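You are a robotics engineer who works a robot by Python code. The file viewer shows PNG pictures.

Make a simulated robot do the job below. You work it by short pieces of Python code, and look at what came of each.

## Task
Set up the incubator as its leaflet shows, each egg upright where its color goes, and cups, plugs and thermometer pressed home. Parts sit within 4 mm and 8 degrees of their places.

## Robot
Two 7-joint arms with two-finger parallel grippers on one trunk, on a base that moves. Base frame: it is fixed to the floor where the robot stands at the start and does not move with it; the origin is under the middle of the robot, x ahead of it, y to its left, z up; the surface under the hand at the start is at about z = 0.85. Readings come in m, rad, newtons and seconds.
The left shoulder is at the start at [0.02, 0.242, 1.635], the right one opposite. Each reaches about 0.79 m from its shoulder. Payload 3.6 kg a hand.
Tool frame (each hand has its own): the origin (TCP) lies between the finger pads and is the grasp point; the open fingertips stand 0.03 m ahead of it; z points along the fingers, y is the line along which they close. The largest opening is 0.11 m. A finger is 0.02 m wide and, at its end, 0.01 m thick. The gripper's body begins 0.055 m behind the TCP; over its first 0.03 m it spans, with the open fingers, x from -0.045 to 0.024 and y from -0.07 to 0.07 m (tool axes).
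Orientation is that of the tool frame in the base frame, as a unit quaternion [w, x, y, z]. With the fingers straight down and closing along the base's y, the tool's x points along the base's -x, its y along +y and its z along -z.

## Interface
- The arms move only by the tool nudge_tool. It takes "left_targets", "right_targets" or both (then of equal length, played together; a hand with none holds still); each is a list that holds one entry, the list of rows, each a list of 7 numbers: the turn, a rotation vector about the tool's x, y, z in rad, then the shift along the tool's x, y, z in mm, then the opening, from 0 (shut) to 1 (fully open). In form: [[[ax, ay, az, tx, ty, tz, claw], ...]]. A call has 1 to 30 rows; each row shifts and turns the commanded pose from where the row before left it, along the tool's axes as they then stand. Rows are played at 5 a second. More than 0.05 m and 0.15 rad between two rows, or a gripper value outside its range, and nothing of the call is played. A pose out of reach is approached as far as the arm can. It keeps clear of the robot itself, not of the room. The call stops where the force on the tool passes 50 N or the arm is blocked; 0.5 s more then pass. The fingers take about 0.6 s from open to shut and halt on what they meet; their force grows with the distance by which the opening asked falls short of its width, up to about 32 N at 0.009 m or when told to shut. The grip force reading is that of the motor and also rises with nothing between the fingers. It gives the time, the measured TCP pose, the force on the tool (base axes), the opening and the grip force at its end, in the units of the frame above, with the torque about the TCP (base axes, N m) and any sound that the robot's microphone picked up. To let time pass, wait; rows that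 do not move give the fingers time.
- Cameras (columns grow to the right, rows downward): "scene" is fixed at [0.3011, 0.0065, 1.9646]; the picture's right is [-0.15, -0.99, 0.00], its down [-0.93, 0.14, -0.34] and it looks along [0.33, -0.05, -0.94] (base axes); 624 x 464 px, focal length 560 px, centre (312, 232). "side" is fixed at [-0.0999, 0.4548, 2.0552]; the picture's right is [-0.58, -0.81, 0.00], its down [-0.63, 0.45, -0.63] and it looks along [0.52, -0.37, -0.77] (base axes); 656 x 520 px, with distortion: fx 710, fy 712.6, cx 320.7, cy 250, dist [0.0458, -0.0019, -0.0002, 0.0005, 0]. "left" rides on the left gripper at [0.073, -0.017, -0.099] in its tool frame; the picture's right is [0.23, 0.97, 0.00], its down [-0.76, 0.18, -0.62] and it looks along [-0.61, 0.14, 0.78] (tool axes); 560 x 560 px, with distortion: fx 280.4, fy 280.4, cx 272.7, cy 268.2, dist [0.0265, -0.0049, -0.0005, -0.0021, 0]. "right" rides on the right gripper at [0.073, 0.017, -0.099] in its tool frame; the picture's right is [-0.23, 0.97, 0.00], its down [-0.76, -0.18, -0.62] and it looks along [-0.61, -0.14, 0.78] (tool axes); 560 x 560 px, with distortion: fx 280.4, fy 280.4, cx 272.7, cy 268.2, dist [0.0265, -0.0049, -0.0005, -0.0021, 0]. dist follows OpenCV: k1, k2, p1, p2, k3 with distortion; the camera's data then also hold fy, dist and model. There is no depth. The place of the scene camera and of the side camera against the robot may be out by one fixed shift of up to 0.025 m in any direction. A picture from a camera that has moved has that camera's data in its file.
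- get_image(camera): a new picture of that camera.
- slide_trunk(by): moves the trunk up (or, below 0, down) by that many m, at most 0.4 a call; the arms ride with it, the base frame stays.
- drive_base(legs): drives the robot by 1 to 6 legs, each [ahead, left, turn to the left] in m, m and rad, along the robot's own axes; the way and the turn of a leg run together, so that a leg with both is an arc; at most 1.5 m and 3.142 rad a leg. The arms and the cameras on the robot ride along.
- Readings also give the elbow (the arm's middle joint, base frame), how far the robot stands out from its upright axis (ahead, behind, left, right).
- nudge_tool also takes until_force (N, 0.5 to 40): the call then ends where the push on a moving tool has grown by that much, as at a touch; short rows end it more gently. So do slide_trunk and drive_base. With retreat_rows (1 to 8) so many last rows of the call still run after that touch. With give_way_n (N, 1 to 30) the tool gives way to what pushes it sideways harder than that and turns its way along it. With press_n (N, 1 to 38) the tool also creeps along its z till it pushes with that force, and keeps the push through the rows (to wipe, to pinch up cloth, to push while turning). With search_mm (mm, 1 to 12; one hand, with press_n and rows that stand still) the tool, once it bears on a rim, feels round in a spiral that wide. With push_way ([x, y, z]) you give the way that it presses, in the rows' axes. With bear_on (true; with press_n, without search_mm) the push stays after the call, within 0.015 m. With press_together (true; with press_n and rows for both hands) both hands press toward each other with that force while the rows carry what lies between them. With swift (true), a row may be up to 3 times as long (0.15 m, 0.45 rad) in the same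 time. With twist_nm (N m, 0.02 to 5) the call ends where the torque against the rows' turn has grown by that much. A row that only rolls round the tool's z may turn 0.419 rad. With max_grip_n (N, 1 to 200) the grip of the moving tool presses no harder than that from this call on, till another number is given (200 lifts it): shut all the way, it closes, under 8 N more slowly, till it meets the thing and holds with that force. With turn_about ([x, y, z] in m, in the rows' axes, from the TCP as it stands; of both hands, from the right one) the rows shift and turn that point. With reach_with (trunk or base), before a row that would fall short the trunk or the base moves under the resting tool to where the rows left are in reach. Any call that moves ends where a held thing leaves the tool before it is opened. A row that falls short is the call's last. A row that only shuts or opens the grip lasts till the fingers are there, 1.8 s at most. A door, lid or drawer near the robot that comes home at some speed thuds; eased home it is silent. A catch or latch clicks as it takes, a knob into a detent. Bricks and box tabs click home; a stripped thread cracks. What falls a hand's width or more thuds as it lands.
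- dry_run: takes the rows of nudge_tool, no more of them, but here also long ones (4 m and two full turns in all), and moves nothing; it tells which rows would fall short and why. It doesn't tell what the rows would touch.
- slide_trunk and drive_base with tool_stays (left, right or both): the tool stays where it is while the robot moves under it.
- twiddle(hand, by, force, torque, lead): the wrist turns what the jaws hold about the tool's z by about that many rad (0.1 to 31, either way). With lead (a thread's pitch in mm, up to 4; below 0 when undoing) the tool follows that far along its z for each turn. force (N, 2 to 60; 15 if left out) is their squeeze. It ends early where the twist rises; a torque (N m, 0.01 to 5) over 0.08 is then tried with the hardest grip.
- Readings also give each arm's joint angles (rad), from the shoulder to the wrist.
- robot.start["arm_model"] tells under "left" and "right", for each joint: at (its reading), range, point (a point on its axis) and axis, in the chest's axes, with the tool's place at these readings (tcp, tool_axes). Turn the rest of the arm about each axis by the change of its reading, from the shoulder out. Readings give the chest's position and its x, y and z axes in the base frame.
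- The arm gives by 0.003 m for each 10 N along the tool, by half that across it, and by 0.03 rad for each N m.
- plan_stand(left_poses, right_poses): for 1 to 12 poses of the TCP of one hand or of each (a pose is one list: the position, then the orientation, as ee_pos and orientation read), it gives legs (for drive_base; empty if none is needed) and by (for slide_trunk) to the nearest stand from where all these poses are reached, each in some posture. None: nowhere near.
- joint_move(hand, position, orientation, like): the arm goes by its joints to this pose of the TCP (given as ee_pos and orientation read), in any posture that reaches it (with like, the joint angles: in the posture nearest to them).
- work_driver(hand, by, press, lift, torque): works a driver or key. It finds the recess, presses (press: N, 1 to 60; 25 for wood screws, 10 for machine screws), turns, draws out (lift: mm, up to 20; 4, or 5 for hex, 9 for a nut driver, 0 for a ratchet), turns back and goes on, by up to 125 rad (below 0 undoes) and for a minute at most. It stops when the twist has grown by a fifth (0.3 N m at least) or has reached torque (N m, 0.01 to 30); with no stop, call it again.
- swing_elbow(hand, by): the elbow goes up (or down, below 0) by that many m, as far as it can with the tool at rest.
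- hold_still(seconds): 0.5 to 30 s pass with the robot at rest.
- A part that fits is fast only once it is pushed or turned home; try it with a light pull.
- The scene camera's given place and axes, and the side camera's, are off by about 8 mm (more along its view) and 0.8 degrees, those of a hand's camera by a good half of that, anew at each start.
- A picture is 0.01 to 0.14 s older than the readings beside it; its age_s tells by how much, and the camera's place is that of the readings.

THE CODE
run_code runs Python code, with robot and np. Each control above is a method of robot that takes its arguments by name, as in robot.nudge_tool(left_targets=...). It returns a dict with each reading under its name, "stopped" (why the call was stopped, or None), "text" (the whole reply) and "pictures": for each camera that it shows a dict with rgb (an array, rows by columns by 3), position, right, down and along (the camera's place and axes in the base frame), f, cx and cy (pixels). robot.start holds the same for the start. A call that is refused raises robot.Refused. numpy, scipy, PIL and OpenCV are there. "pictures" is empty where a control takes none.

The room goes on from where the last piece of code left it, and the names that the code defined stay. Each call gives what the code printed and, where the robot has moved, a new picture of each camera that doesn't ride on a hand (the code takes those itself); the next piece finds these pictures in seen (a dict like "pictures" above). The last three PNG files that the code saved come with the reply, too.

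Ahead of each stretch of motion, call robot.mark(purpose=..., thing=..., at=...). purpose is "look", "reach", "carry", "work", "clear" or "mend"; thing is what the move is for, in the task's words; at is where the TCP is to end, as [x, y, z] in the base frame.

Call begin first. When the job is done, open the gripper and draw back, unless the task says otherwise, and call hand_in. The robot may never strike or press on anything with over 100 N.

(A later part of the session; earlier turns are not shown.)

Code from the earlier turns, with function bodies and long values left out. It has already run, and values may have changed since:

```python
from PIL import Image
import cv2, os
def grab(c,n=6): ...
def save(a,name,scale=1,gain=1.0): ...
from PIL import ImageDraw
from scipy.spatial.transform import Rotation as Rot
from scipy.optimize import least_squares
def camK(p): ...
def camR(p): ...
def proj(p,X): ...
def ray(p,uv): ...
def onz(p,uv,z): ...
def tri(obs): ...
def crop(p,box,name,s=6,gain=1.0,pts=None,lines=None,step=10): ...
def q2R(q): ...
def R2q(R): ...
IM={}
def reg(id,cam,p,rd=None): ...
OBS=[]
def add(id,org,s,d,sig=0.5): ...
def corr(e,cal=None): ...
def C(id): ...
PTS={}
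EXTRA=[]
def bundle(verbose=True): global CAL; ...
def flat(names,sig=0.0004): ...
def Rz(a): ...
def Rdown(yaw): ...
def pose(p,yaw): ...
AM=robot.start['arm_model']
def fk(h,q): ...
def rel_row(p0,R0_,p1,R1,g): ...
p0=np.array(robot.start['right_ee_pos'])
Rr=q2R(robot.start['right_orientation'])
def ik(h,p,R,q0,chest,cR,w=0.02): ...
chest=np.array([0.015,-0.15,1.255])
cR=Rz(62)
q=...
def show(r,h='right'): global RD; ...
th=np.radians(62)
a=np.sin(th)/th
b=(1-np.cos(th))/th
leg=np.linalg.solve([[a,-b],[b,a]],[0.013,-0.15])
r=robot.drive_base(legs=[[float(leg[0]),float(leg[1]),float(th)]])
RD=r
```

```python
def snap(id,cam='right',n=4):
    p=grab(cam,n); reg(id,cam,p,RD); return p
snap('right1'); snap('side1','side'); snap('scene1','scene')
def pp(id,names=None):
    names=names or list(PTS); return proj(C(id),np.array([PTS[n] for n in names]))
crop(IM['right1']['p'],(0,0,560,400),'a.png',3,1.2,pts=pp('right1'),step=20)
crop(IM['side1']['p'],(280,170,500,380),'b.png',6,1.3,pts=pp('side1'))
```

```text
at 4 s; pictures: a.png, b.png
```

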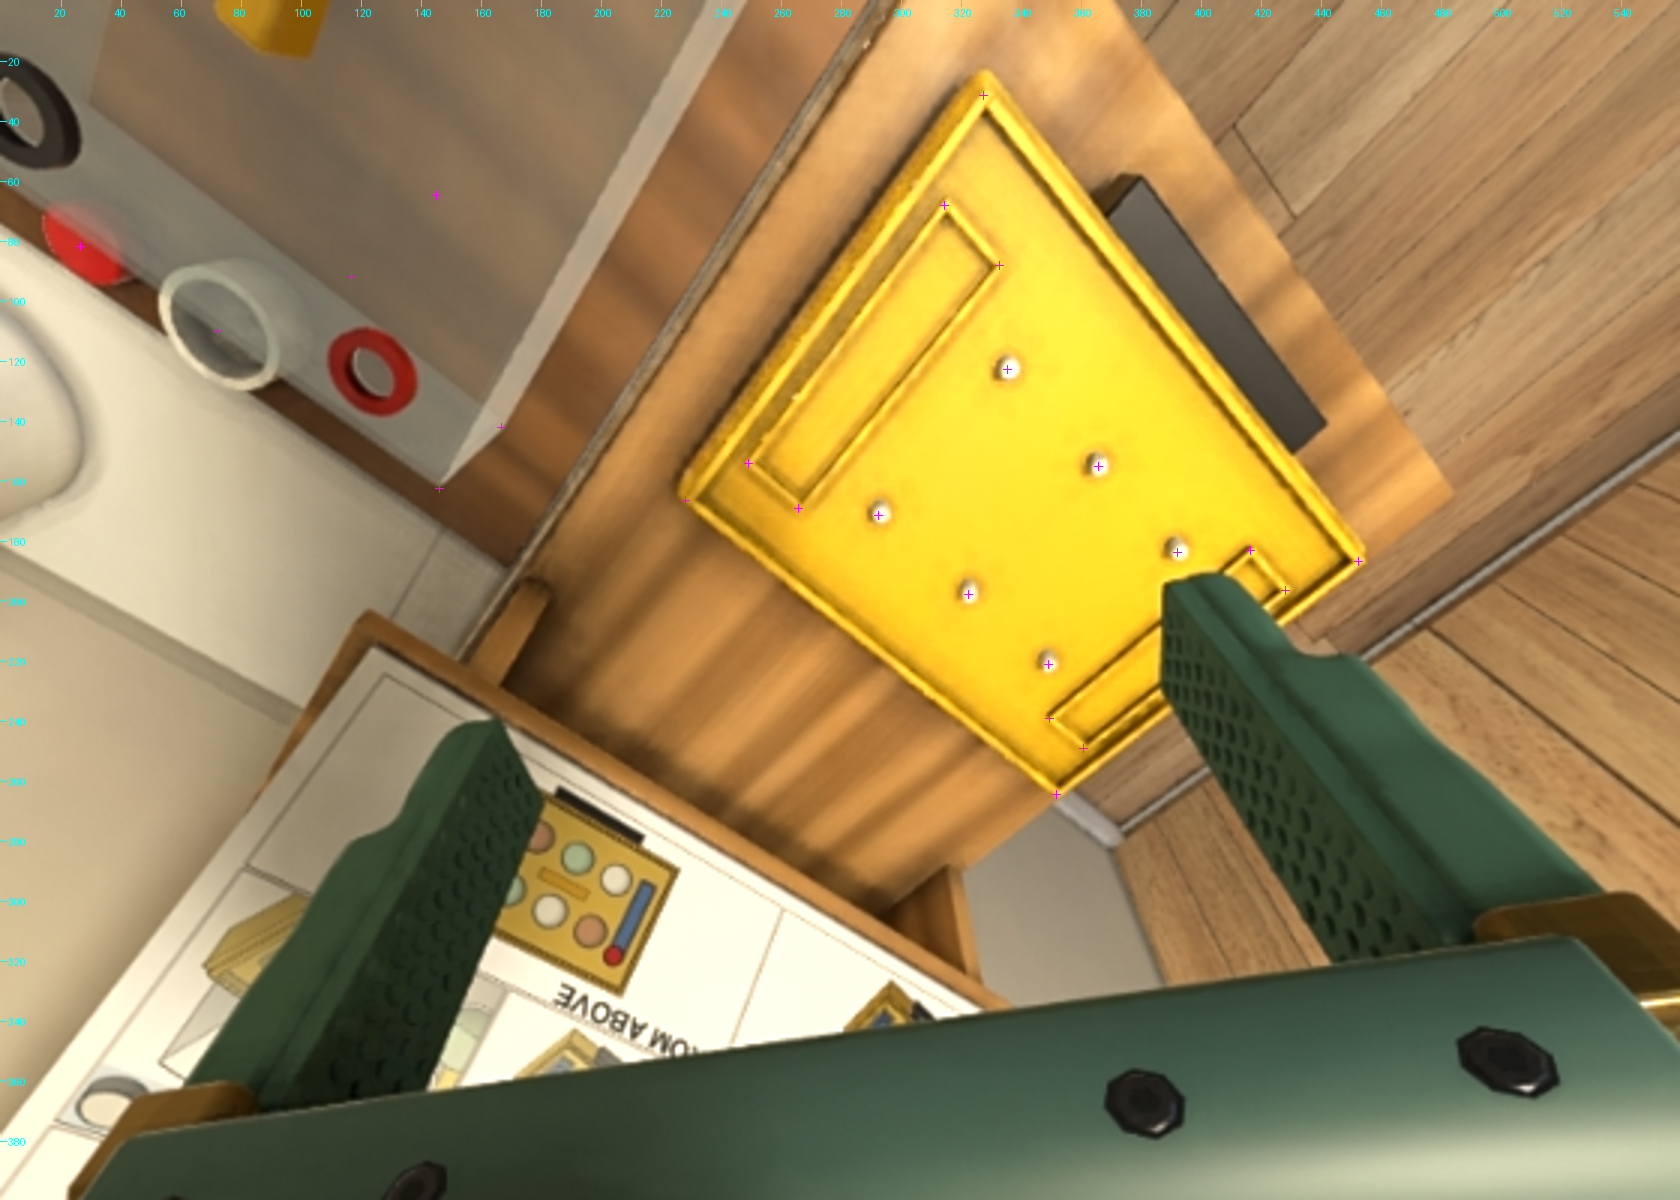

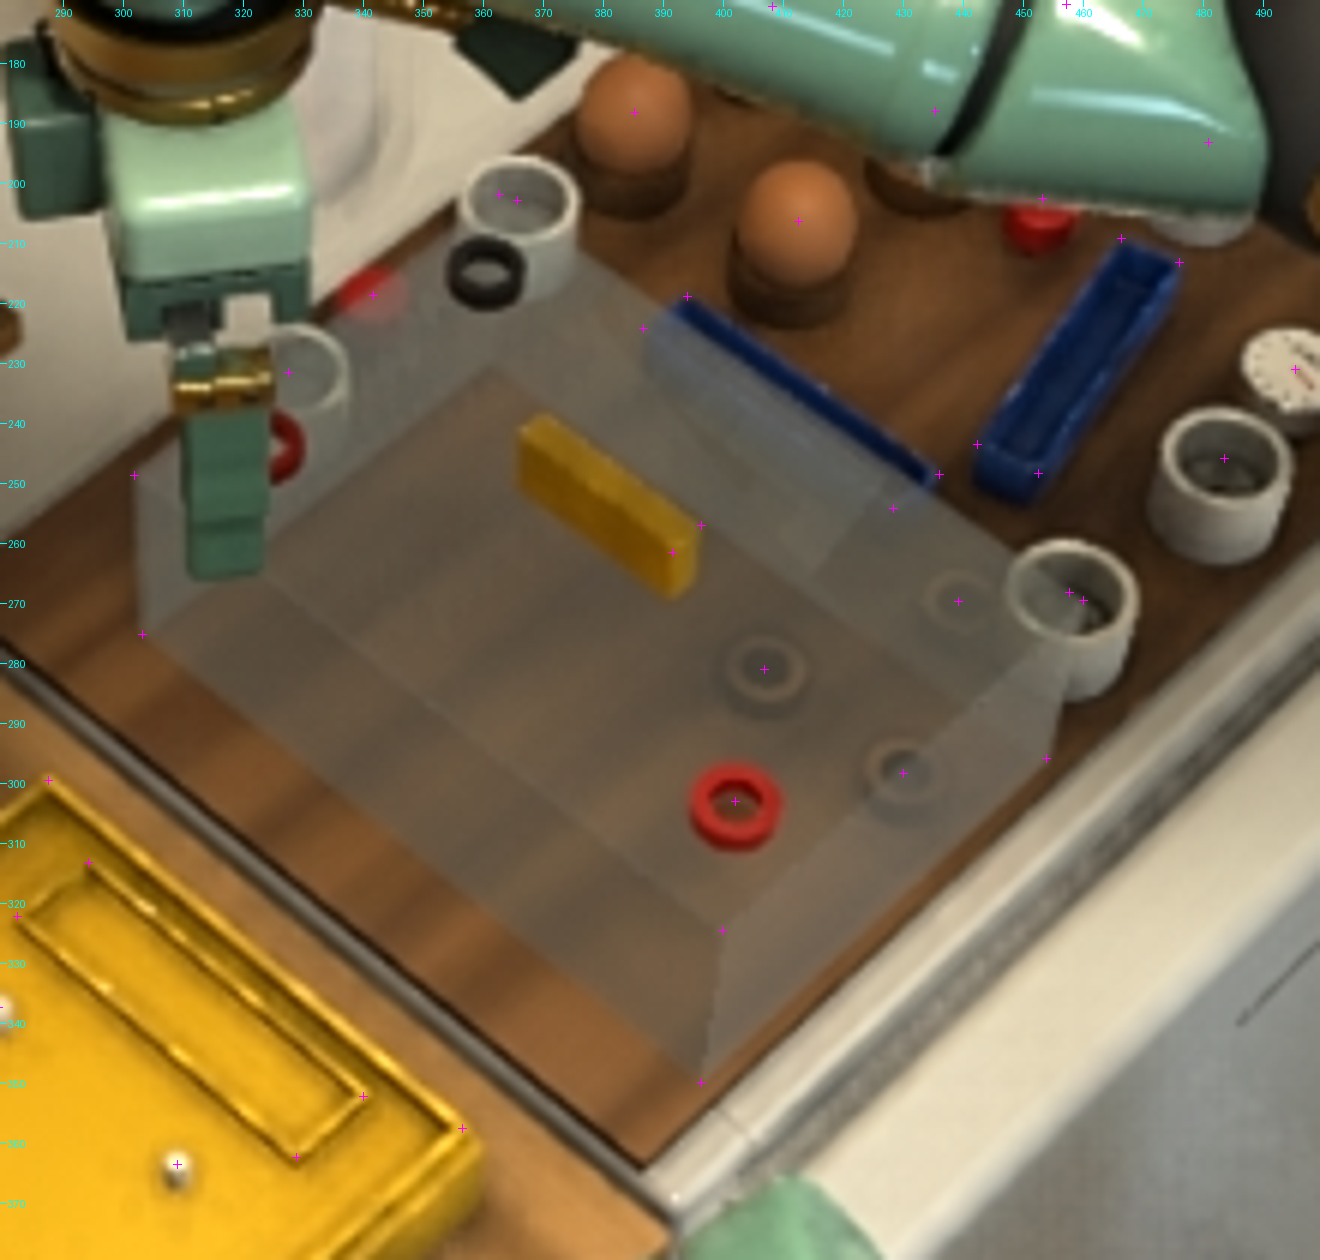

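```python
add('right1',(0,0),3,dict(pFR=(1009,368),pFM=(1100,465),pFL=(1178,549),pBR=(881,513),pBM=(970,592),pBL=(1049,661)),0.4)
add('right1',(0,0),3,dict(fRFR=(946,204),fRFL=(999,264),fRBL=(800,506),fRBR=(750,462),fLFR=(1250,549),fLFL=(1286,588),fLBR=(1049,717),fLBL=(1083,747),rFR=(984,94),rBR=(686,498),rBL=(1057,792),rFL=(1358,560),c6=(220,325),Lrf=(371,372),Lt_fl=(440,486),Lb_fl=(501,427)),0.7)
add('side1',(280,170),6,dict(Lrn=(735,803),Lbk=(486,270),h_fl=(518,425),h_fr=(545,412),c5=(518,200),Lt_nl=(723,931),Lb_nl=(701,1081),Lb_fl=(142,634),Lt_fl=(135,476),ring1=(903,773),ring2=(765,669)),0.6)
add('scene0',(280,185),7,dict(Lrf=(269,340),Lbk=(657,221),h_fl=(532,503),h_fr=(583,486)),0.5)
EXTRA.append(flat(['Lrf','Lrn','Lbk'])); EXTRA.append(flat(['h_fl','h_fr','h_nl','h_nr']))
robot.mark(purpose='reach',thing='first water trough (lower the trunk to table height)',at=[0.5155,0.0333,1.2])
r=robot.slide_trunk(by=-0.35,tool_stays='right')
print(r['text']); RD=r
```

```text
t: 5.9
left_ee_pos: [0.1314, 0.1757, 1.0614]
left_orientation: [0.0, -0.517, 0.856, -0.001]
left_contact_force: [-0.5, -0.4, -0.4]
left_wrist_torque: [-0.02, -0.02, -0.01]
left_grip_width: 0.1097
left_grip_force: 0.1
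left_joint angles: [0.223, -0.016, -0.642, 1.508, 0.834, -2.091, 1.36]
left_elbow: [-0.1294, 0.0481, 1.2448]
right_ee_pos: [0.5167, 0.0341, 1.2002]
right_orientation: [-0.001, -0.518, 0.855, 0.0]
right_contact_force: [0.0, 0.1, -0.3]
right_wrist_torque: [-0.02, 0.02, -0.02]
right_grip_width: 0.1099
right_grip_force: 0.1
right_joint angles: [0.471, -0.185, 0.574, 1.784, 0.845, -2.857, 0.606]
right_elbow: [0.2747, -0.0811, 1.2775]
right hand out of reach, approached as far as the arm can: row 1
trunk travel left (down, up): [-0.655, 0.108]
robot x, y, heading: [0.0125, -0.1523, 1.087]
stands out: [0.455, 0.303, 0.305, 0.43]
chest position: [0.0144, -0.1519, 1.5432]
chest axes: [[0.4633, 0.8862, -0.0029], [-0.8862, 0.4633, 0.0002], [0.0015, 0.0025, 1.0]]
at 6 s; pictures: scene, side
```

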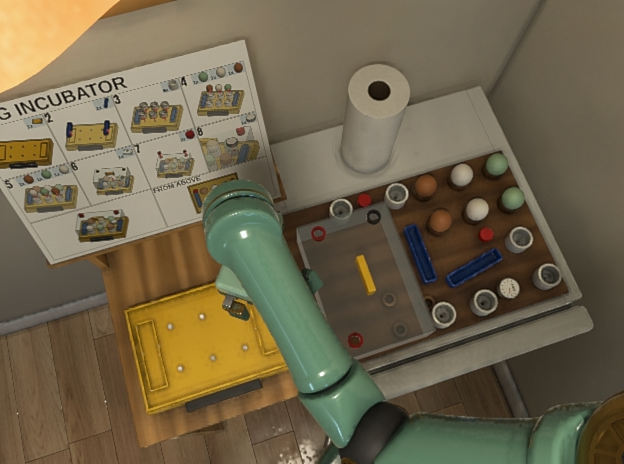

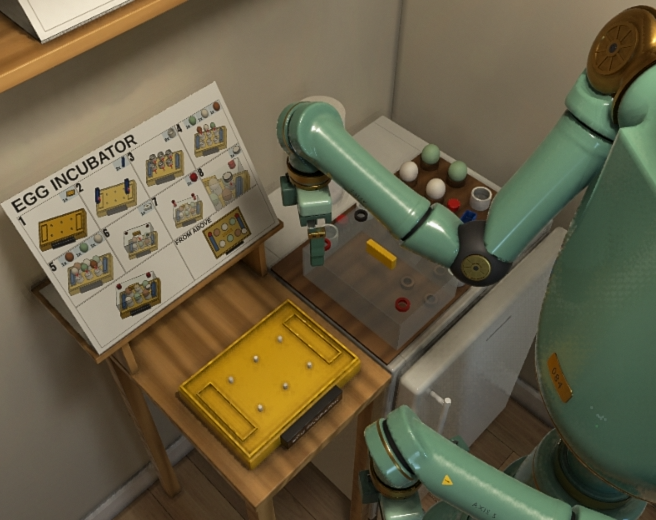

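```python
def chestRp(r=None):
    r=r or RD
    return np.array(r['chest position']),np.array(r['chest axes']).T
def ik2(h,p,R,q0,chest,cR,ez=None,w=0.02):
    lo,hi=np.array(AM[h]['range']).T
    pc=cR.T@(np.array(p)-chest); Rc=cR.T@R
    def f(q):
        t,Rt,P,_=fk(h,q); e=[] if ez is None else [((chest+cR@P[3])[2]-ez)*10]
        return np.r_[(t-pc)*100,Rot.from_matrix(Rc.T@Rt).as_rotvec()*30,w*(q-q0),e]
    s=least_squares(f,np.clip(q0,lo+.03,hi-.03),bounds=(lo+.02,hi-.02))
    t,Rt,P,_=fk(h,s.x)
    return s.x,np.linalg.norm(t-pc),chest+cR@P[3]
ch,cR=chestRp(); ch2=ch.copy(); ch2[2]=1.293
for ez in [1.10,1.15,1.2]:
    print('ez',ez)
    q=np.array([-0.44,0.9,0.89,1.94,1.71,-2.0,1.42])
    for n,p,y in [('tAup',[.589,-.277,1.0],9),('tA',[.589,-.277,.905],9),('mid',[.55,-.1,1.03],9),('fR',[.5,.048,.935],9),('fL',[.467,.256,.935],9),('mid',[.55,-.1,1.03],-20),('tB',[.544,-.376,.905],-69),('c1',[.462,-.293,.907],80),('c1up',[.462,-.293,1.02],80),('pBL',[.514,.218,.937],99),('c3',[.506,-.514,.907],9),('eGf',[.75,-.472,.92],9)]:
        q,e,el=ik2('right',p,Rdown(y),q,ch2,cR,ez); print('  ',n,q.round(2),round(e,4),el.round(3))
sd=bundle()
```

```text
ez 1.1
   tAup [-0.62  0.69  0.97  2.03  1.99 -2.53  1.63] 0.0 [ 0.376 -0.451  1.1  ]
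   tA [-0.68  0.67  0.74  1.87  1.55 -1.98  1.25] 0.0 [ 0.364 -0.459  1.1  ]
   mid [-0.07  0.88  0.32  2.09  2.28 -2.83  2.43] 0.0 [ 0.462 -0.348  1.1  ]
   fR [ 0.45  0.81 -0.54  1.75  1.65 -2.13  2.17] 0.0 [ 0.484 -0.24   1.1  ]
   fL [ 0.9  -0.04 -0.04  0.78  0.7  -2.07  1.69] 0.0003 [ 0.347 -0.008  1.122]
   mid [ 0.86 -0.25  1.13  2.09  0.25 -2.83  1.17] 0.0 [ 0.303 -0.009  1.1  ]
   tB [ 0.89  0.29  2.03  1.94 -0.24 -1.98  0.57] 0.0 [ 0.44  -0.106  1.1  ]
   c1 [ 0.95 -0.09  2.05  2.29 -0.11 -2.   -1.97] 0.0 [ 0.349 -0.026  1.1  ]
   c1up [ 0.92 -0.01  1.69  2.49  0.09 -2.69 -1.58] 0.0026 [ 0.375 -0.041  1.1  ]
   pBL [ 0.84  0.03  0.05  0.9   0.74 -2.17  0.05] 0.0001 [ 0.365 -0.029  1.107]
   c3 [-0.89  0.22  1.31  1.76  1.56 -1.99  0.5 ] 0.0 [ 0.217 -0.492  1.1  ]
   eGf [ 0.09  0.95  1.45  0.64  0.63 -1.93  0.05] 0.0007 [ 0.485 -0.356  1.135]
ez 1.15
   tAup [-0.85  0.81  0.98  2.03  1.9  -2.18  1.5 ] 0.0 [ 0.388 -0.481  1.15 ]
   tA [-0.87  0.83  0.7   1.87  1.57 -1.72  1.25] 0.0 [ 0.39 -0.48  1.15]
   mid [-0.18  1.08  0.27  2.09  2.05 -2.36  2.16] 0.0 [ 0.486 -0.373  1.15 ]
   fR [ 0.67  0.97 -0.9   1.75  1.68 -1.86  2.15] 0.0 [ 0.516 -0.24   1.15 ]
   fL [ 1.03  0.23 -0.83  0.78  1.39 -1.89  1.89] 0.0 [ 0.408 -0.026  1.15 ]
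   mid [-0.18  1.08  0.27  2.09  2.05 -2.36  2.66] 0.0 [ 0.486 -0.373  1.15 ]
   tB [-1.04  0.54  0.93  1.94  1.55 -1.72  2.34] 0.0 [ 0.298 -0.519  1.15 ]
   c1 [-1.07  0.53  0.7   2.29  1.4  -1.75  0.14] 0.0 [ 0.29 -0.52  1.15]
   c1up [-1.03  0.52  1.09  2.49  1.98 -2.3   0.46] 0.0026 [ 0.294 -0.519  1.15 ]
   pBL [ 1.01  0.4  -0.89  0.9   1.51 -1.89  0.29] 0.0 [ 0.447 -0.063  1.15 ]
   c3 [ 1.52  2.55 -2.26  1.76  1.73 -1.    0.43] 0.002 [ 0.295 -0.554  1.287]
   eGf [ 2.91  2.13 -2.05  0.62  1.21 -1.83  0.2 ] 0.0 [ 0.474 -0.394  1.15 ]
ez 1.2
   tAup [-1.09  0.91  1.03  2.03  1.86 -1.91  1.42] 0.0 [ 0.401 -0.497  1.2  ]
   tA [-1.08  0.98  0.7   1.87  1.59 -1.47  1.25] 0.0 [ 0.418 -0.485  1.2  ]
   mid [-0.3   1.26  0.26  2.09  1.97 -2.05  2.04] 0.0 [ 0.503 -0.385  1.2  ]
   fR [ 0.99  1.05 -1.35  1.75  1.71 -1.6   2.12] 0.0 [ 0.536 -0.229  1.2  ]
   fL [ 1.26  0.32 -1.52  0.78  1.86 -1.58  1.87] 0.0 [ 0.435 -0.022  1.2  ]
   mid [ 2.35  1.67 -2.55  2.09  1.93 -1.71  2.43] 0.0009 [ 0.517 -0.385  1.266]
   tB [ 1.91  2.48 -2.26  1.94  1.56 -1.47  2.35] 0.0 [ 0.325 -0.533  1.2  ]
   c1 [ 1.9   2.44 -2.46  2.29  1.35 -1.51  0.2 ] 0.0 [ 0.332 -0.53   1.2  ]
   c1up [ 1.91  2.54 -2.03  2.49  1.87 -2.01  0.37] 0.0026 [ 0.309 -0.537  1.2  ]
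   pBL [ 1.24  0.48 -1.48  0.9   1.85 -1.59  0.26] 0.0 [ 0.47  -0.059  1.2  ]
   c3 [ 1.52  2.55 -2.26  1.76  1.73 -0.99  0.43] 0.0013 [ 0.295 -0.554  1.289]
   eGf [ 1.42  1.66 -2.55  0.76  2.84 -1.05 -0.06] 0.0079 [ 0.507 -0.406  1.271]
cost 45.505703421107725 446
scene [ 4.6 -3.5  9. ] [-0.79  0.67 -0.16] sd [4.4 4.5 6.2] [0.25 0.17 0.17]
side [-1.1  4.2 -8. ] [ 0.07 -0.03  0.46] sd [4.1 4.6 6.8] [0.17 0.18 0.17]
left [-1.3  1.3 -0.8] [-0.31 -0.01  0.12] sd [1.4 1.9 2.6] [0.18 0.17 0.15]
right [ 0.3 -1.7 -2.1] [ 0.09  0.16 -0.34] sd [1.9 2.1 2.7] [0.16 0.18 0.16]
common [  1.1  -6.7 -13.6]
scene0 rms 0.27 []
side0 rms 0.24 []
left0 rms 0.26 []
right0 rms 0.21 []
right1 rms 0.19 []
side1 rms 0.28 []
at 6 s; pictures: none, as the robot has not moved
```

```python
def mean(ns): return np.mean([PTS[n] for n in ns],0)
tA=mean(['tA_fl','tA_fr','tA_nl','tA_nr']); print(tA)
like=np.array([-0.85,0.81,0.98,2.03,1.9,-2.18,1.5]); q0=np.array(RD['right_joint angles'])
ch,cR=chestRp()
path=np.array([ch+cR@fk('right',q0+(like-q0)*s)[0] for s in np.linspace(0,1,8)]); print(path.round(3))
assert path[:,0].max()<0.7 and path[:,2].min()>1.14
robot.mark(purpose='reach',thing='first water trough',at=[float(tA[0]),float(tA[1]),1.25])
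r=robot.joint_move(hand='right',position=[float(tA[0]),float(tA[1]),1.25],orientation=list(map(float,R2q(Rdown(8.7)))),like=list(map(float,like)))
show(r)
snap('right2')
crop(IM['right2']['p'],(0,0,560,400),'a.png',3,1.2,pts=pp('right2'),step=20)
if r['stopped'] is None and abs(r['right_ee_pos'][2]-1.25)<0.01:
    robot.mark(purpose='reach',thing='first water trough',at=[float(tA[0]),float(tA[1]),1.01])
    r=robot.slide_trunk(by=-0.24); show(r)
    snap('right3')
    crop(IM['right3']['p'],(0,0,560,400),'b.png',3,1.2,pts=pp('right3'),step=20)
```

```text
[ 0.58737409 -0.27734871  0.88788306]
[[ 0.516  0.032  1.2  ]
 [ 0.537 -0.042  1.157]
 [ 0.555 -0.117  1.138]
 [ 0.572 -0.184  1.14 ]
 [ 0.585 -0.237  1.16 ]
 [ 0.594 -0.27   1.19 ]
 [ 0.596 -0.282  1.222]
 [ 0.588 -0.275  1.251]]
Traceback (most recent call last):
  File "code16", line 7, in <module>
    assert path[:,0].max()<0.7 and path[:,2].min()>1.14
           ^^^^^^^^^^^^^^^^^^^^^^^^^^^^^^^^^^^^^^^^^^^^
AssertionError
at 6 s; pictures: none, as the robot has not moved
```

```python
robot.mark(purpose='reach',thing='first water trough',at=[float(tA[0]),float(tA[1]),1.25])
r=robot.joint_move(hand='right',position=[float(tA[0]),float(tA[1]),1.25],orientation=list(map(float,R2q(Rdown(8.7)))),like=list(map(float,like)))
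show(r)
snap('right2')
crop(IM['right2']['p'],(0,0,560,400),'a.png',3,1.2,pts=pp('right2'),step=20)
if r['stopped'] is None and abs(r['right_ee_pos'][2]-1.25)<0.01 and r['right_elbow'][2]>1.36:
    robot.mark(purpose='reach',thing='first water trough',at=[float(tA[0]),float(tA[1]),1.015])
    r=robot.slide_trunk(by=-0.235); show(r)
    snap('right3')
    crop(IM['right3']['p'],(0,0,560,400),'b.png',3,1.2,pts=pp('right3'),step=20)
```

```text
t 8.6 stop None | p [ 0.5872 -0.2773  1.2492] yaw 8.72 tilt 0.23 F [-0.5, -0.4, 0.3] T [0.0, 0.01, -0.03] w 0.1099 gf 0.1 q [-0.89, 0.815, 0.995, 2.039, 1.89, -2.14, 1.489] elb [0.3864, -0.4845, 1.4081] chest [0.0153, -0.1508, 1.5416]
t 12.0 stop None | p [ 0.5872 -0.2777  1.0162] yaw 8.72 tilt 0.00 F [-0.3, -0.6, -0.3] T [-0.03, -0.02, -0.01] w 0.1099 gf 0.0 q [-1.162, 0.864, 1.107, 2.066, 1.857, -1.826, 1.363] elb [0.3971, -0.4904, 1.2347] chest [0.0244, -0.1328, 1.3074]
at 12 s; pictures: scene, side, a.png, b.png
```

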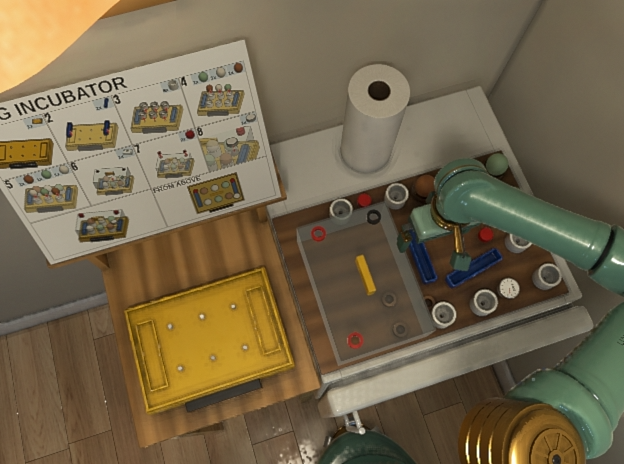

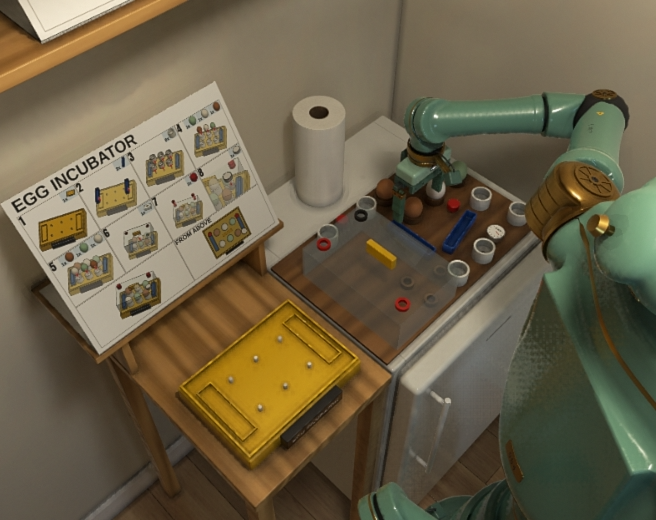

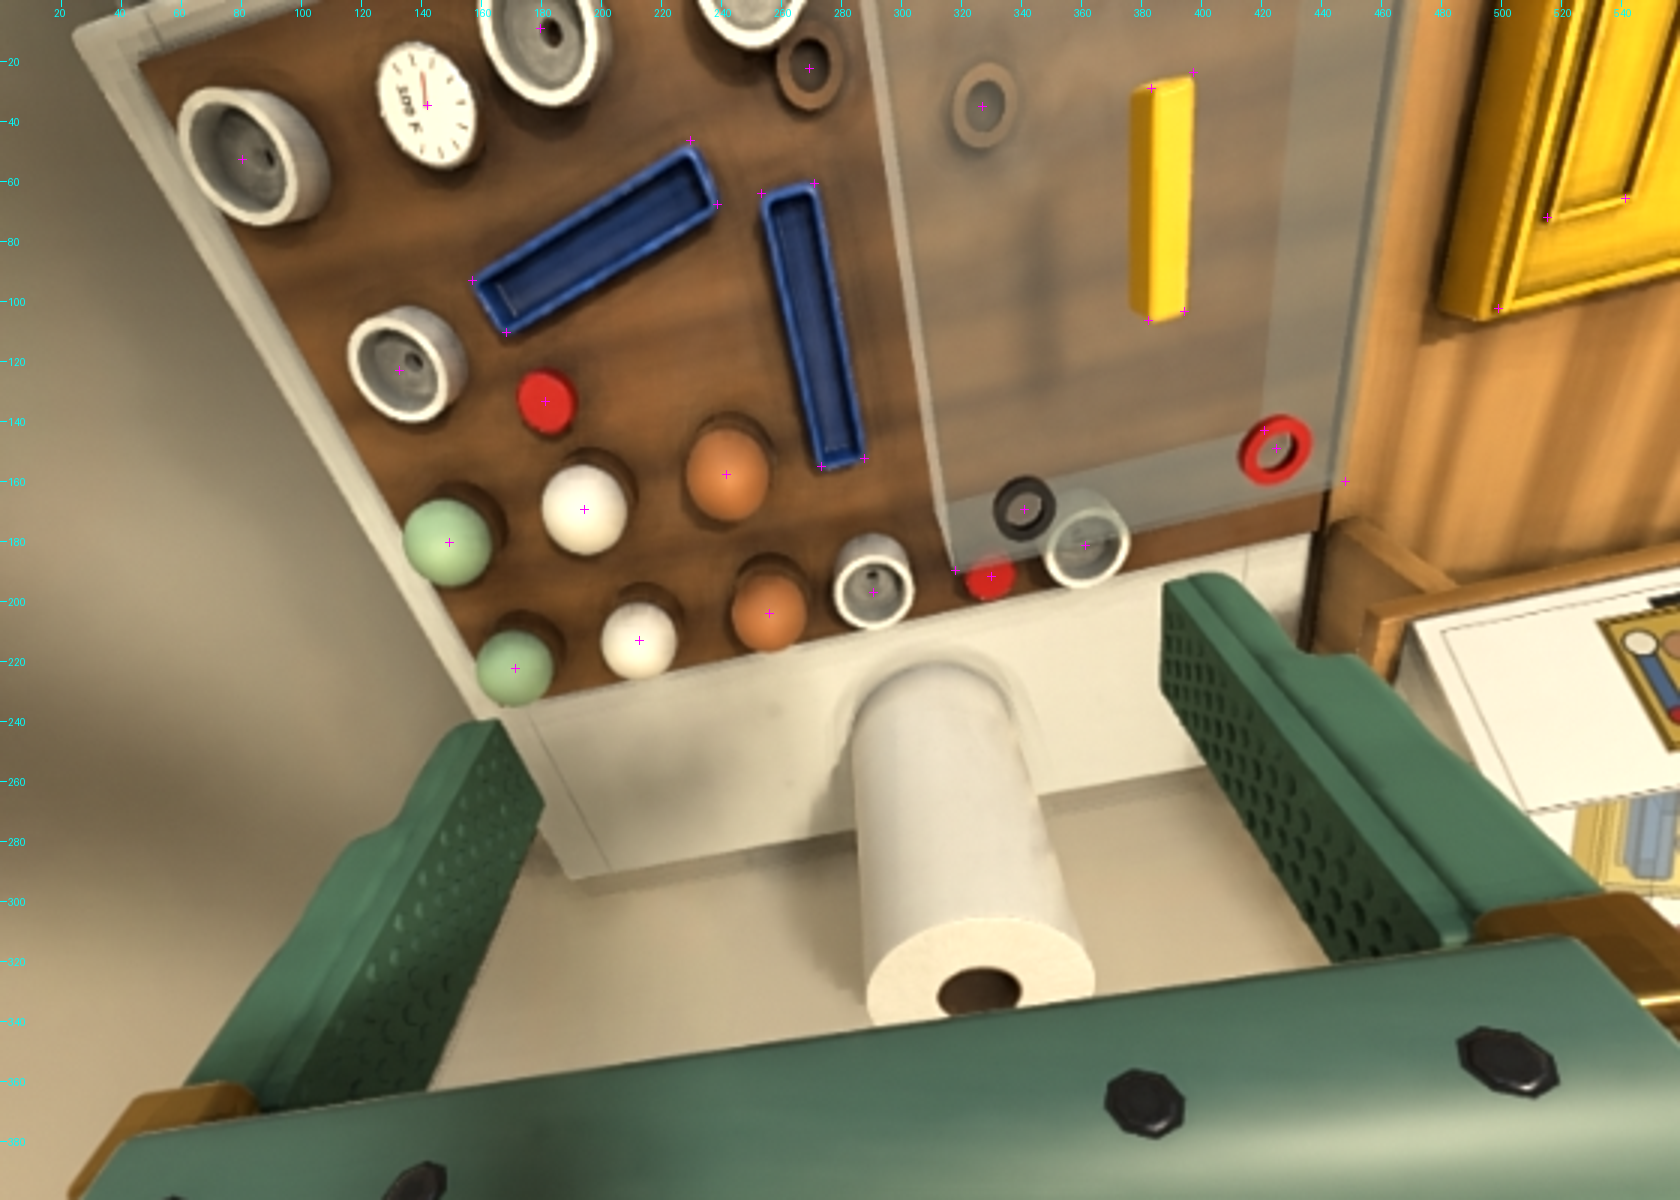

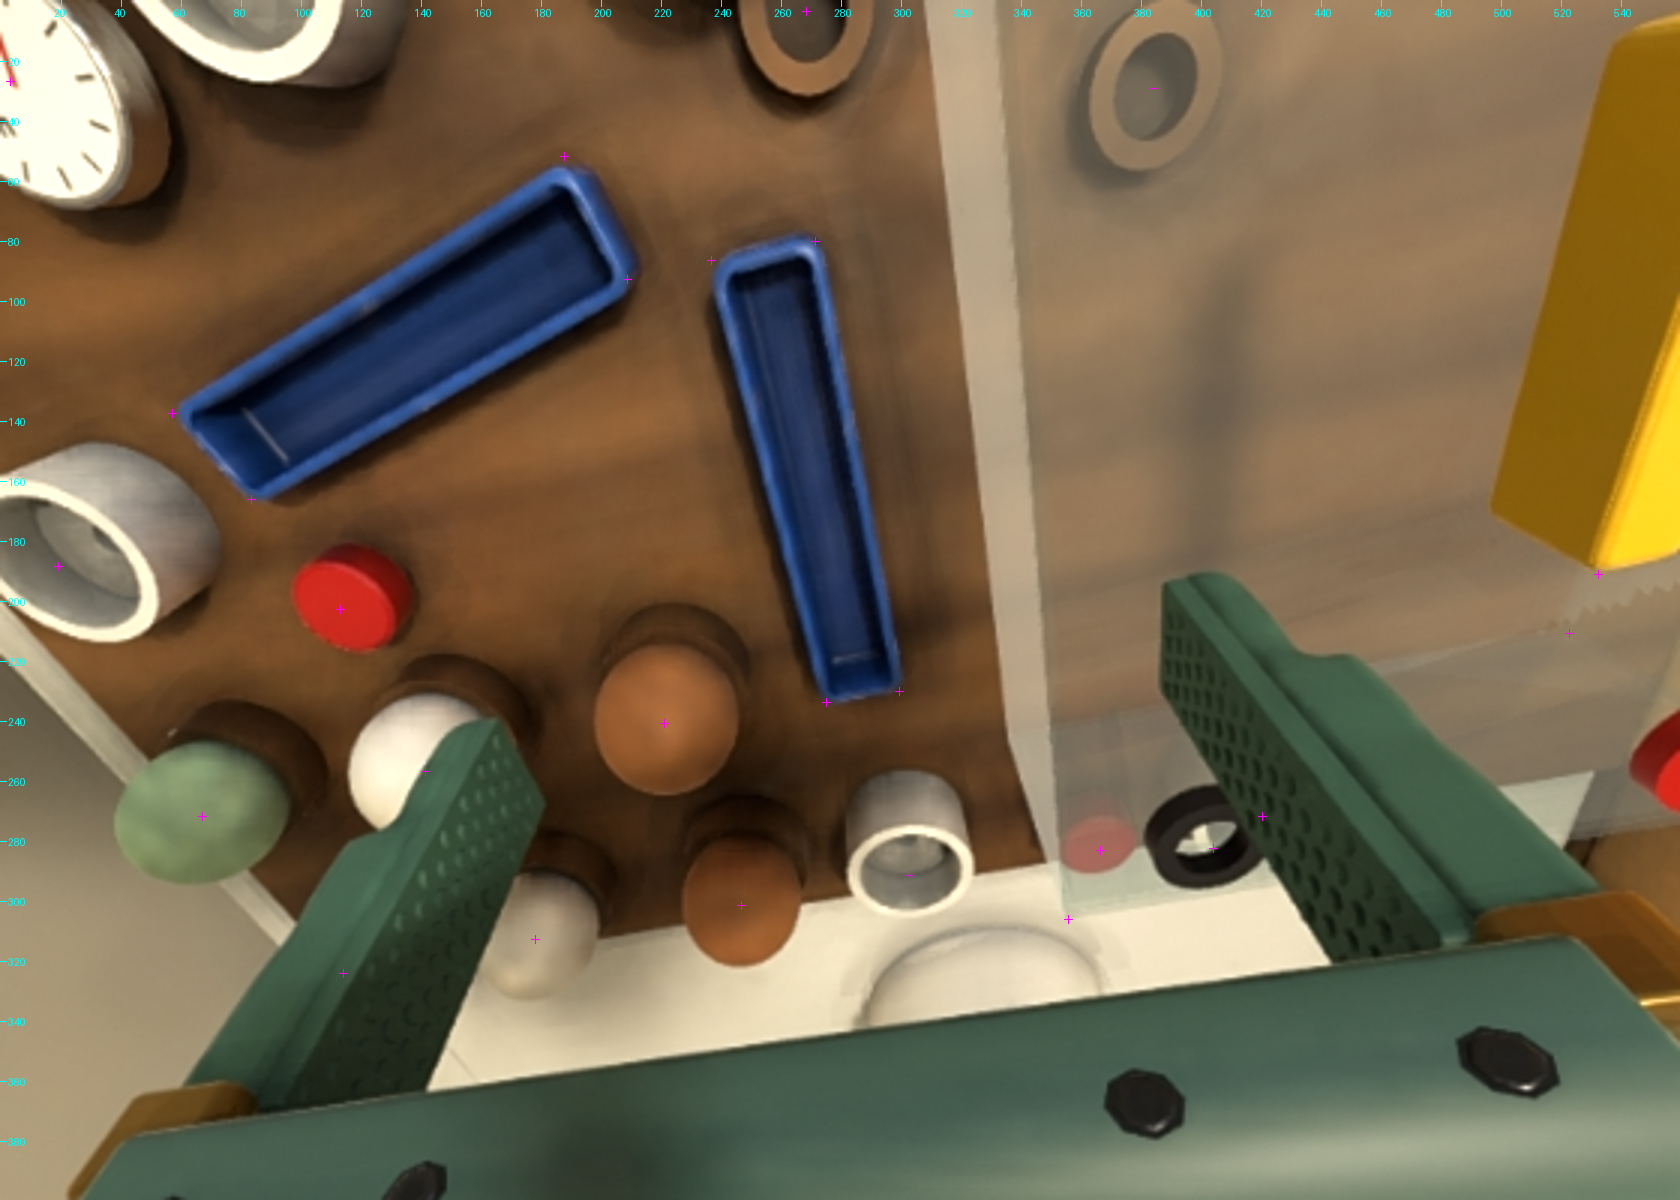

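```python
print(RD['chest axes'],RD['left_ee_pos'],RD['trunk travel left (down, up)'])
snap('scene3','scene',8); snap('side3','side',8)
from scipy.ndimage import map_coordinates, gaussian_filter1d
def samp(p,X,ch=None):
    uv=proj(p,X.reshape(-1,3)); a=p['rgb'].astype(np.float32)
    g=a.mean(2) if ch is None else a@np.array(ch,np.float32)
    v=map_coordinates(g,[uv[:,1],uv[:,0]],order=1,cval=np.nan)
    return v.reshape(X.shape[:-1])
PHI=9.3
def rect(id,c,half=(0.04,0.04),res=0.00025,yaw=PHI,gain=1.2,circ=(),rects=(),name=None):
    p=C(id) if isinstance(id,str) else id
    U=Rz(yaw)[:,0]; V=Rz(yaw)[:,1]; c=np.array(c,float)
    a=np.arange(half[0],-half[0],-res)-res/2; b=np.arange(half[1],-half[1],-res)-res/2
    X=c+a[:,None,None]*U+b[None,:,None]*V
    uv=proj(p,X.reshape(-1,3)).reshape(len(a),len(b),2).astype(np.float32)
    o=cv2.remap(p['rgb'].astype(np.float32),uv[...,0],uv[...,1],cv2.INTER_CUBIC)
    im=Image.fromarray(np.clip(o*gain,0,255).astype(np.uint8)); d=ImageDraw.Draw(im)
    cx,cy=half[1]/res,half[0]/res
    d.line([(cx-5,cy),(cx+5,cy)],fill=(255,0,255)); d.line([(cx,cy-5),(cx,cy+5)],fill=(255,0,255))
    for r_ in circ: d.ellipse([cx-r_/res,cy-r_/res,cx+r_/res,cy+r_/res],outline=(0,255,0))
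    for (ha,hb) in rects: d.rectangle([cx-hb/res,cy-ha/res,cx+hb/res,cy+ha/res],outline=(0,255,0))
    if name: im.save(name)
    return im
def sheet(ims,name,cols=None):
    cols=cols or len(ims); w=max(i.width for i in ims); h=max(i.height for i in ims); rows=-(-len(ims)//cols)
    S=Image.new('RGB',(w*cols,h*rows))
    for k,i in enumerate(ims): S.paste(i,((k%cols)*w,(k//cols)*h))
    S.save(name)
def fitcirc(id,c,edges,ch=None,win=0.003,it=3,arc=None,fixr=False):
    # edges: list of (radius, polarity +1: brighter outward)
    p=C(id) if isinstance(id,str) else id; c=np.array(c,float); rs=[e[0] for e in edges]
    A=np.radians(np.arange(0,360,5) if arc is None else np.arange(arc[0],arc[1],3)); D=np.c_[np.cos(A),np.sin(A),0*A]
    for k in range(it):
        w=win if k==0 else min(win,0.002); t=np.arange(-w,w+1e-6,0.0001); pts=[]
        for j,(r0,pol) in enumerate(edges):
            X=c+D[:,None,:]*(rs[j]+t)[None,:,None]
            v=samp(p,X,ch); ok=~np.isnan(v).any(1); v=np.nan_to_num(v)
            g=gaussian_filter1d(v,3,axis=1,order=1,mode='nearest')*pol
            m=g.argmax(1); s=g.max(1)
            ok&=(m>0)&(m<len(t)-1)
            if ok.sum()==0: continue
            ok&=s>0.3*np.percentile(s[ok],75)
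            for i in np.where(ok)[0]:
                gg=np.clip(g[i]-0.5*s[i],0,None); gg[np.abs(np.arange(len(t))-m[i])>12]=0
                pts.append((j,*(c+D[i]*(rs[j]+(gg*t).sum()/gg.sum()))[:2]))
        pts=np.array(pts); J=pts[:,0].astype(int)
        def f(x):
            rr=np.array(rs) if fixr else x[2:]
            return np.r_[(np.hypot(pts[:,1]-x[0],pts[:,2]-x[1])-rr[J])*1000,(x[2:]-rs)*10]
        s=least_squares(f,np.r_[c[:2],rs],loss='cauchy',f_scale=0.3,x_scale=0.001)
        c[:2]=s.x[:2]; rs=list(s.x[2:])
    return c,np.array(rs),np.median(np.abs(s.fun)),len(pts)
def addP(id,n,X,sig=0.3):
    for o in list(OBS):
        if o[0]==id and o[1]==n: OBS.remove(o)
    OBS.append((id,n,proj(C(id),X)[0],sig))
ims=[]
CUP=[(0.0177,1),(0.022,-1)]
for id,ns in [('right0',['c1','c2','c3','c4','c5']),('right2',['c3','c4','c5','c6']),('right3',['c4','c5']),('right1',['c6']),('scene3',['c1','c2','c3','c5','c6']),('side3',['c1','c2','c4'])]:
    for n in ns:
        c,rs,e,m=fitcirc(id,PTS[n],CUP); print(id,n,((c-PTS[n])*1000).round(1),(rs*1000).round(2),round(e,2),m)
        addP(id,n,c,0.25); ims.append(rect(id,c,(0.03,0.03),circ=rs,gain=1))
sheet(ims,'a.png',7)
```

```text
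[[0.4625, 0.8845, -0.0612], [-0.8862, 0.4633, 0.0002], [0.0285, 0.0541, 0.9981]] [0.1324, 0.1762, 0.8271] [-0.42, 0.343]
right0 c1 [0.7 0.1 0. ] [18.12 22.56] 0.11 141
right0 c2 [ 0.6 -0.4  0. ] [18.15 22.65] 0.16 138
right0 c3 [ 0.8 -0.9  0. ] [18.07 22.55] 0.15 132
right0 c4 [ 1.  -0.3  0. ] [18.12 22.62] 0.19 143
right0 c5 [1.1 0.7 0. ] [18.   22.65] 0.23 125
right2 c3 [-0.2 -1.4  0. ] [18.22 22.54] 0.09 134
right2 c4 [ 0.3 -0.9  0. ] [18.19 22.61] 0.15 143
right2 c5 [0.6 0.2 0. ] [18.13 22.69] 0.18 134
right2 c6 [2.1 1.4 0. ] [18.13 22.66] 0.23 112
right3 c4 [-0.2  1.   0. ] [18.1  22.35] 0.07 101
right3 c5 [-1.1  0.3  0. ] [18.05 22.36] 0.1 115
right1 c6 [1.6 1.  0. ] [18.18 22.41] 0.1 115
scene3 c1 [-0.  -0.2  0. ] [17.96 22.74] 0.2 141
scene3 c2 [-0.2 -0.4  0. ] [17.99 22.74] 0.21 144
scene3 c3 [-0.5 -0.4  0. ] [17.95 22.49] 0.23 139
scene3 c5 [-0.4 -0.2  0. ] [18.09 22.85] 0.24 144
scene3 c6 [1.3 0.5 0. ] [18.05 22.68] 0.26 117
side3 c1 [-0.4 -0.5  0. ] [17.82 22.62] 0.21 139
side3 c2 [-0.4 -0.8  0. ] [17.92 22.71] 0.2 137
side3 c4 [-0.5 -0.5  0. ] [17.96 22.67] 0.27 142
at 12 s; pictures: a.png
```

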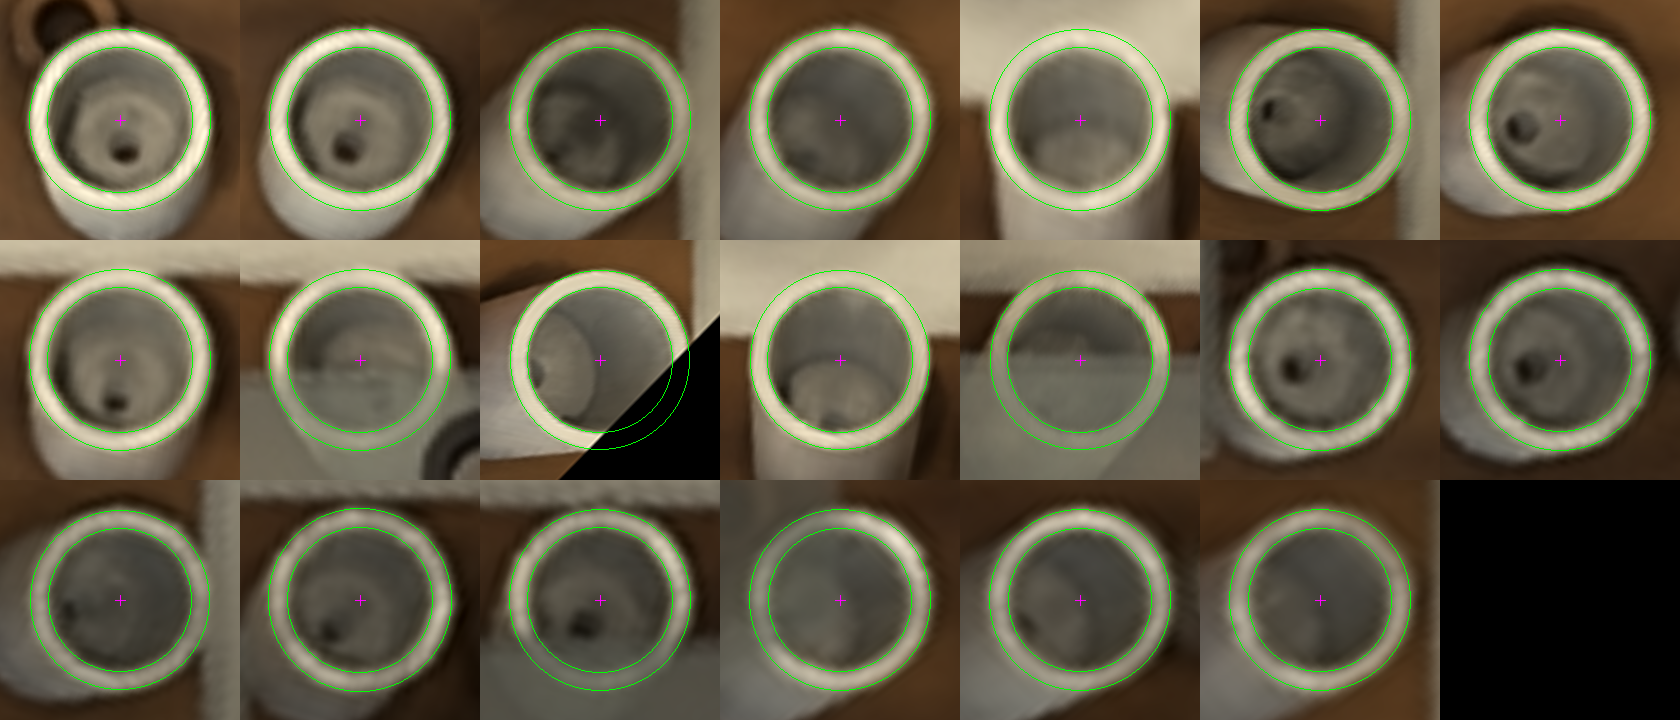

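```python
OBS[:]=[o for o in OBS if not (o[0] in('scene0','side0','side1','left0') and o[1] in('c1','c2','c4','c5','c6'))]
RED=(1,-0.5,-0.5); ims=[]
spec={'g1':([(0.0135,-1)],(1,0,0),['right0','right2','right3','scene3','side3']),
 'g2':([(0.0135,-1)],RED,['right1','right2','right3','scene3']),
 'th':([(0.019,-1)],None,['right0','right2','scene3','side3']),
 'Lrf':([(0.008,1),(0.014,-1)],(1,0,0),['right1','right2','scene3','side3']),
 'Lrn':([(0.008,1),(0.014,-1)],(1,0,0),['right0','left0','scene3','side3']),
 'ring2':([(0.008,1),(0.0125,-1)],None,['right0','right2','right3','scene3']),
 'ring3':([(0.008,1),(0.0125,-1)],None,['right2','right3'])}
res={}
for n,(ed,ch,ids) in spec.items():
    for id in ids:
        c,rs,e,m=fitcirc(id,PTS[n],ed,ch=ch); print(id,n,((c-PTS[n])*1000).round(1),(rs*1000).round(2),round(e,2),m)
        res[(id,n)]=c; ims.append(rect(id,c,(0.025,0.025),circ=rs,gain=1.2))
sheet(ims,'a.png',8)
crop(IM['right3']['p'],(130,170,440,290),'b.png',5,1.5)
```

```text
right0 g1 [ 0.4 -0.   0. ] [13.64] 0.38 72
right2 g1 [ 0.7 -0.   0. ] [13.25] 0.26 72
right3 g1 [-0.4  1.4  0. ] [13.55] 0.12 72
scene3 g1 [-1.   0.3  0. ] [12.92] 0.37 72
side3 g1 [-1.5  0.2  0. ] [13.51] 0.44 72
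right1 g2 [-0.4  0.8  0. ] [13.33] 0.12 56
right2 g2 [ 1.2 -0.2  0. ] [13.] 0.3 72
right3 g2 [-1.9 -0.8  0. ] [12.83] 0.16 72
scene3 g2 [-0.4 -0.5  0. ] [13.37] 0.19 72
right0 th [ 1.6 -0.4  0. ] [18.49] 0.22 72
right2 th [ 0.2 -0.1  0. ] [19.2] 0.26 72
scene3 th [-0.3  0.2  0. ] [19.28] 0.32 72
side3 th [ 0.4 -0.5  0. ] [18.65] 0.28 72
right1 Lrf [-0.1  0.6  0. ] [ 9.29 12.87] 0.25 115
right2 Lrf [2.3 1.6 0. ] [ 7.87 14.73] 0.27 144
scene3 Lrf [ 2.1 -0.4  0. ] [ 7.43 14.78] 0.3 144
side3 Lrf [ 1.9 -1.4  0. ] [ 7.56 15.81] 0.32 143
right0 Lrn [0.7 0.7 0. ] [ 8.25 14.08] 0.11 144
left0 Lrn [ 0.8 -0.6  0. ] [ 8.02 14.32] 0.14 144
scene3 Lrn [-0.1  0.2  0. ] [ 7.57 14.78] 0.28 144
side3 Lrn [ 0.4 -0.6  0. ] [ 8.03 14.19] 0.24 144
right0 ring2 [0.7 1.  0. ] [ 8.62 13.73] 0.15 138
right2 ring2 [0.2 1.  0. ] [ 8.63 13.68] 0.12 132
right3 ring2 [0.  0.4 0. ] [ 8.66 13.68] 0.03 117
scene3 ring2 [-0.1 -0.1  0. ] [ 8.59 13.49] 0.26 131
right2 ring3 [-0.8  0.2  0. ] [ 8.57 13.76] 0.11 109
right3 ring3 [-0.8  0.1  0. ] [ 8.53 13.66] 0.04 69
at 12 s; pictures: a.png, b.png
```

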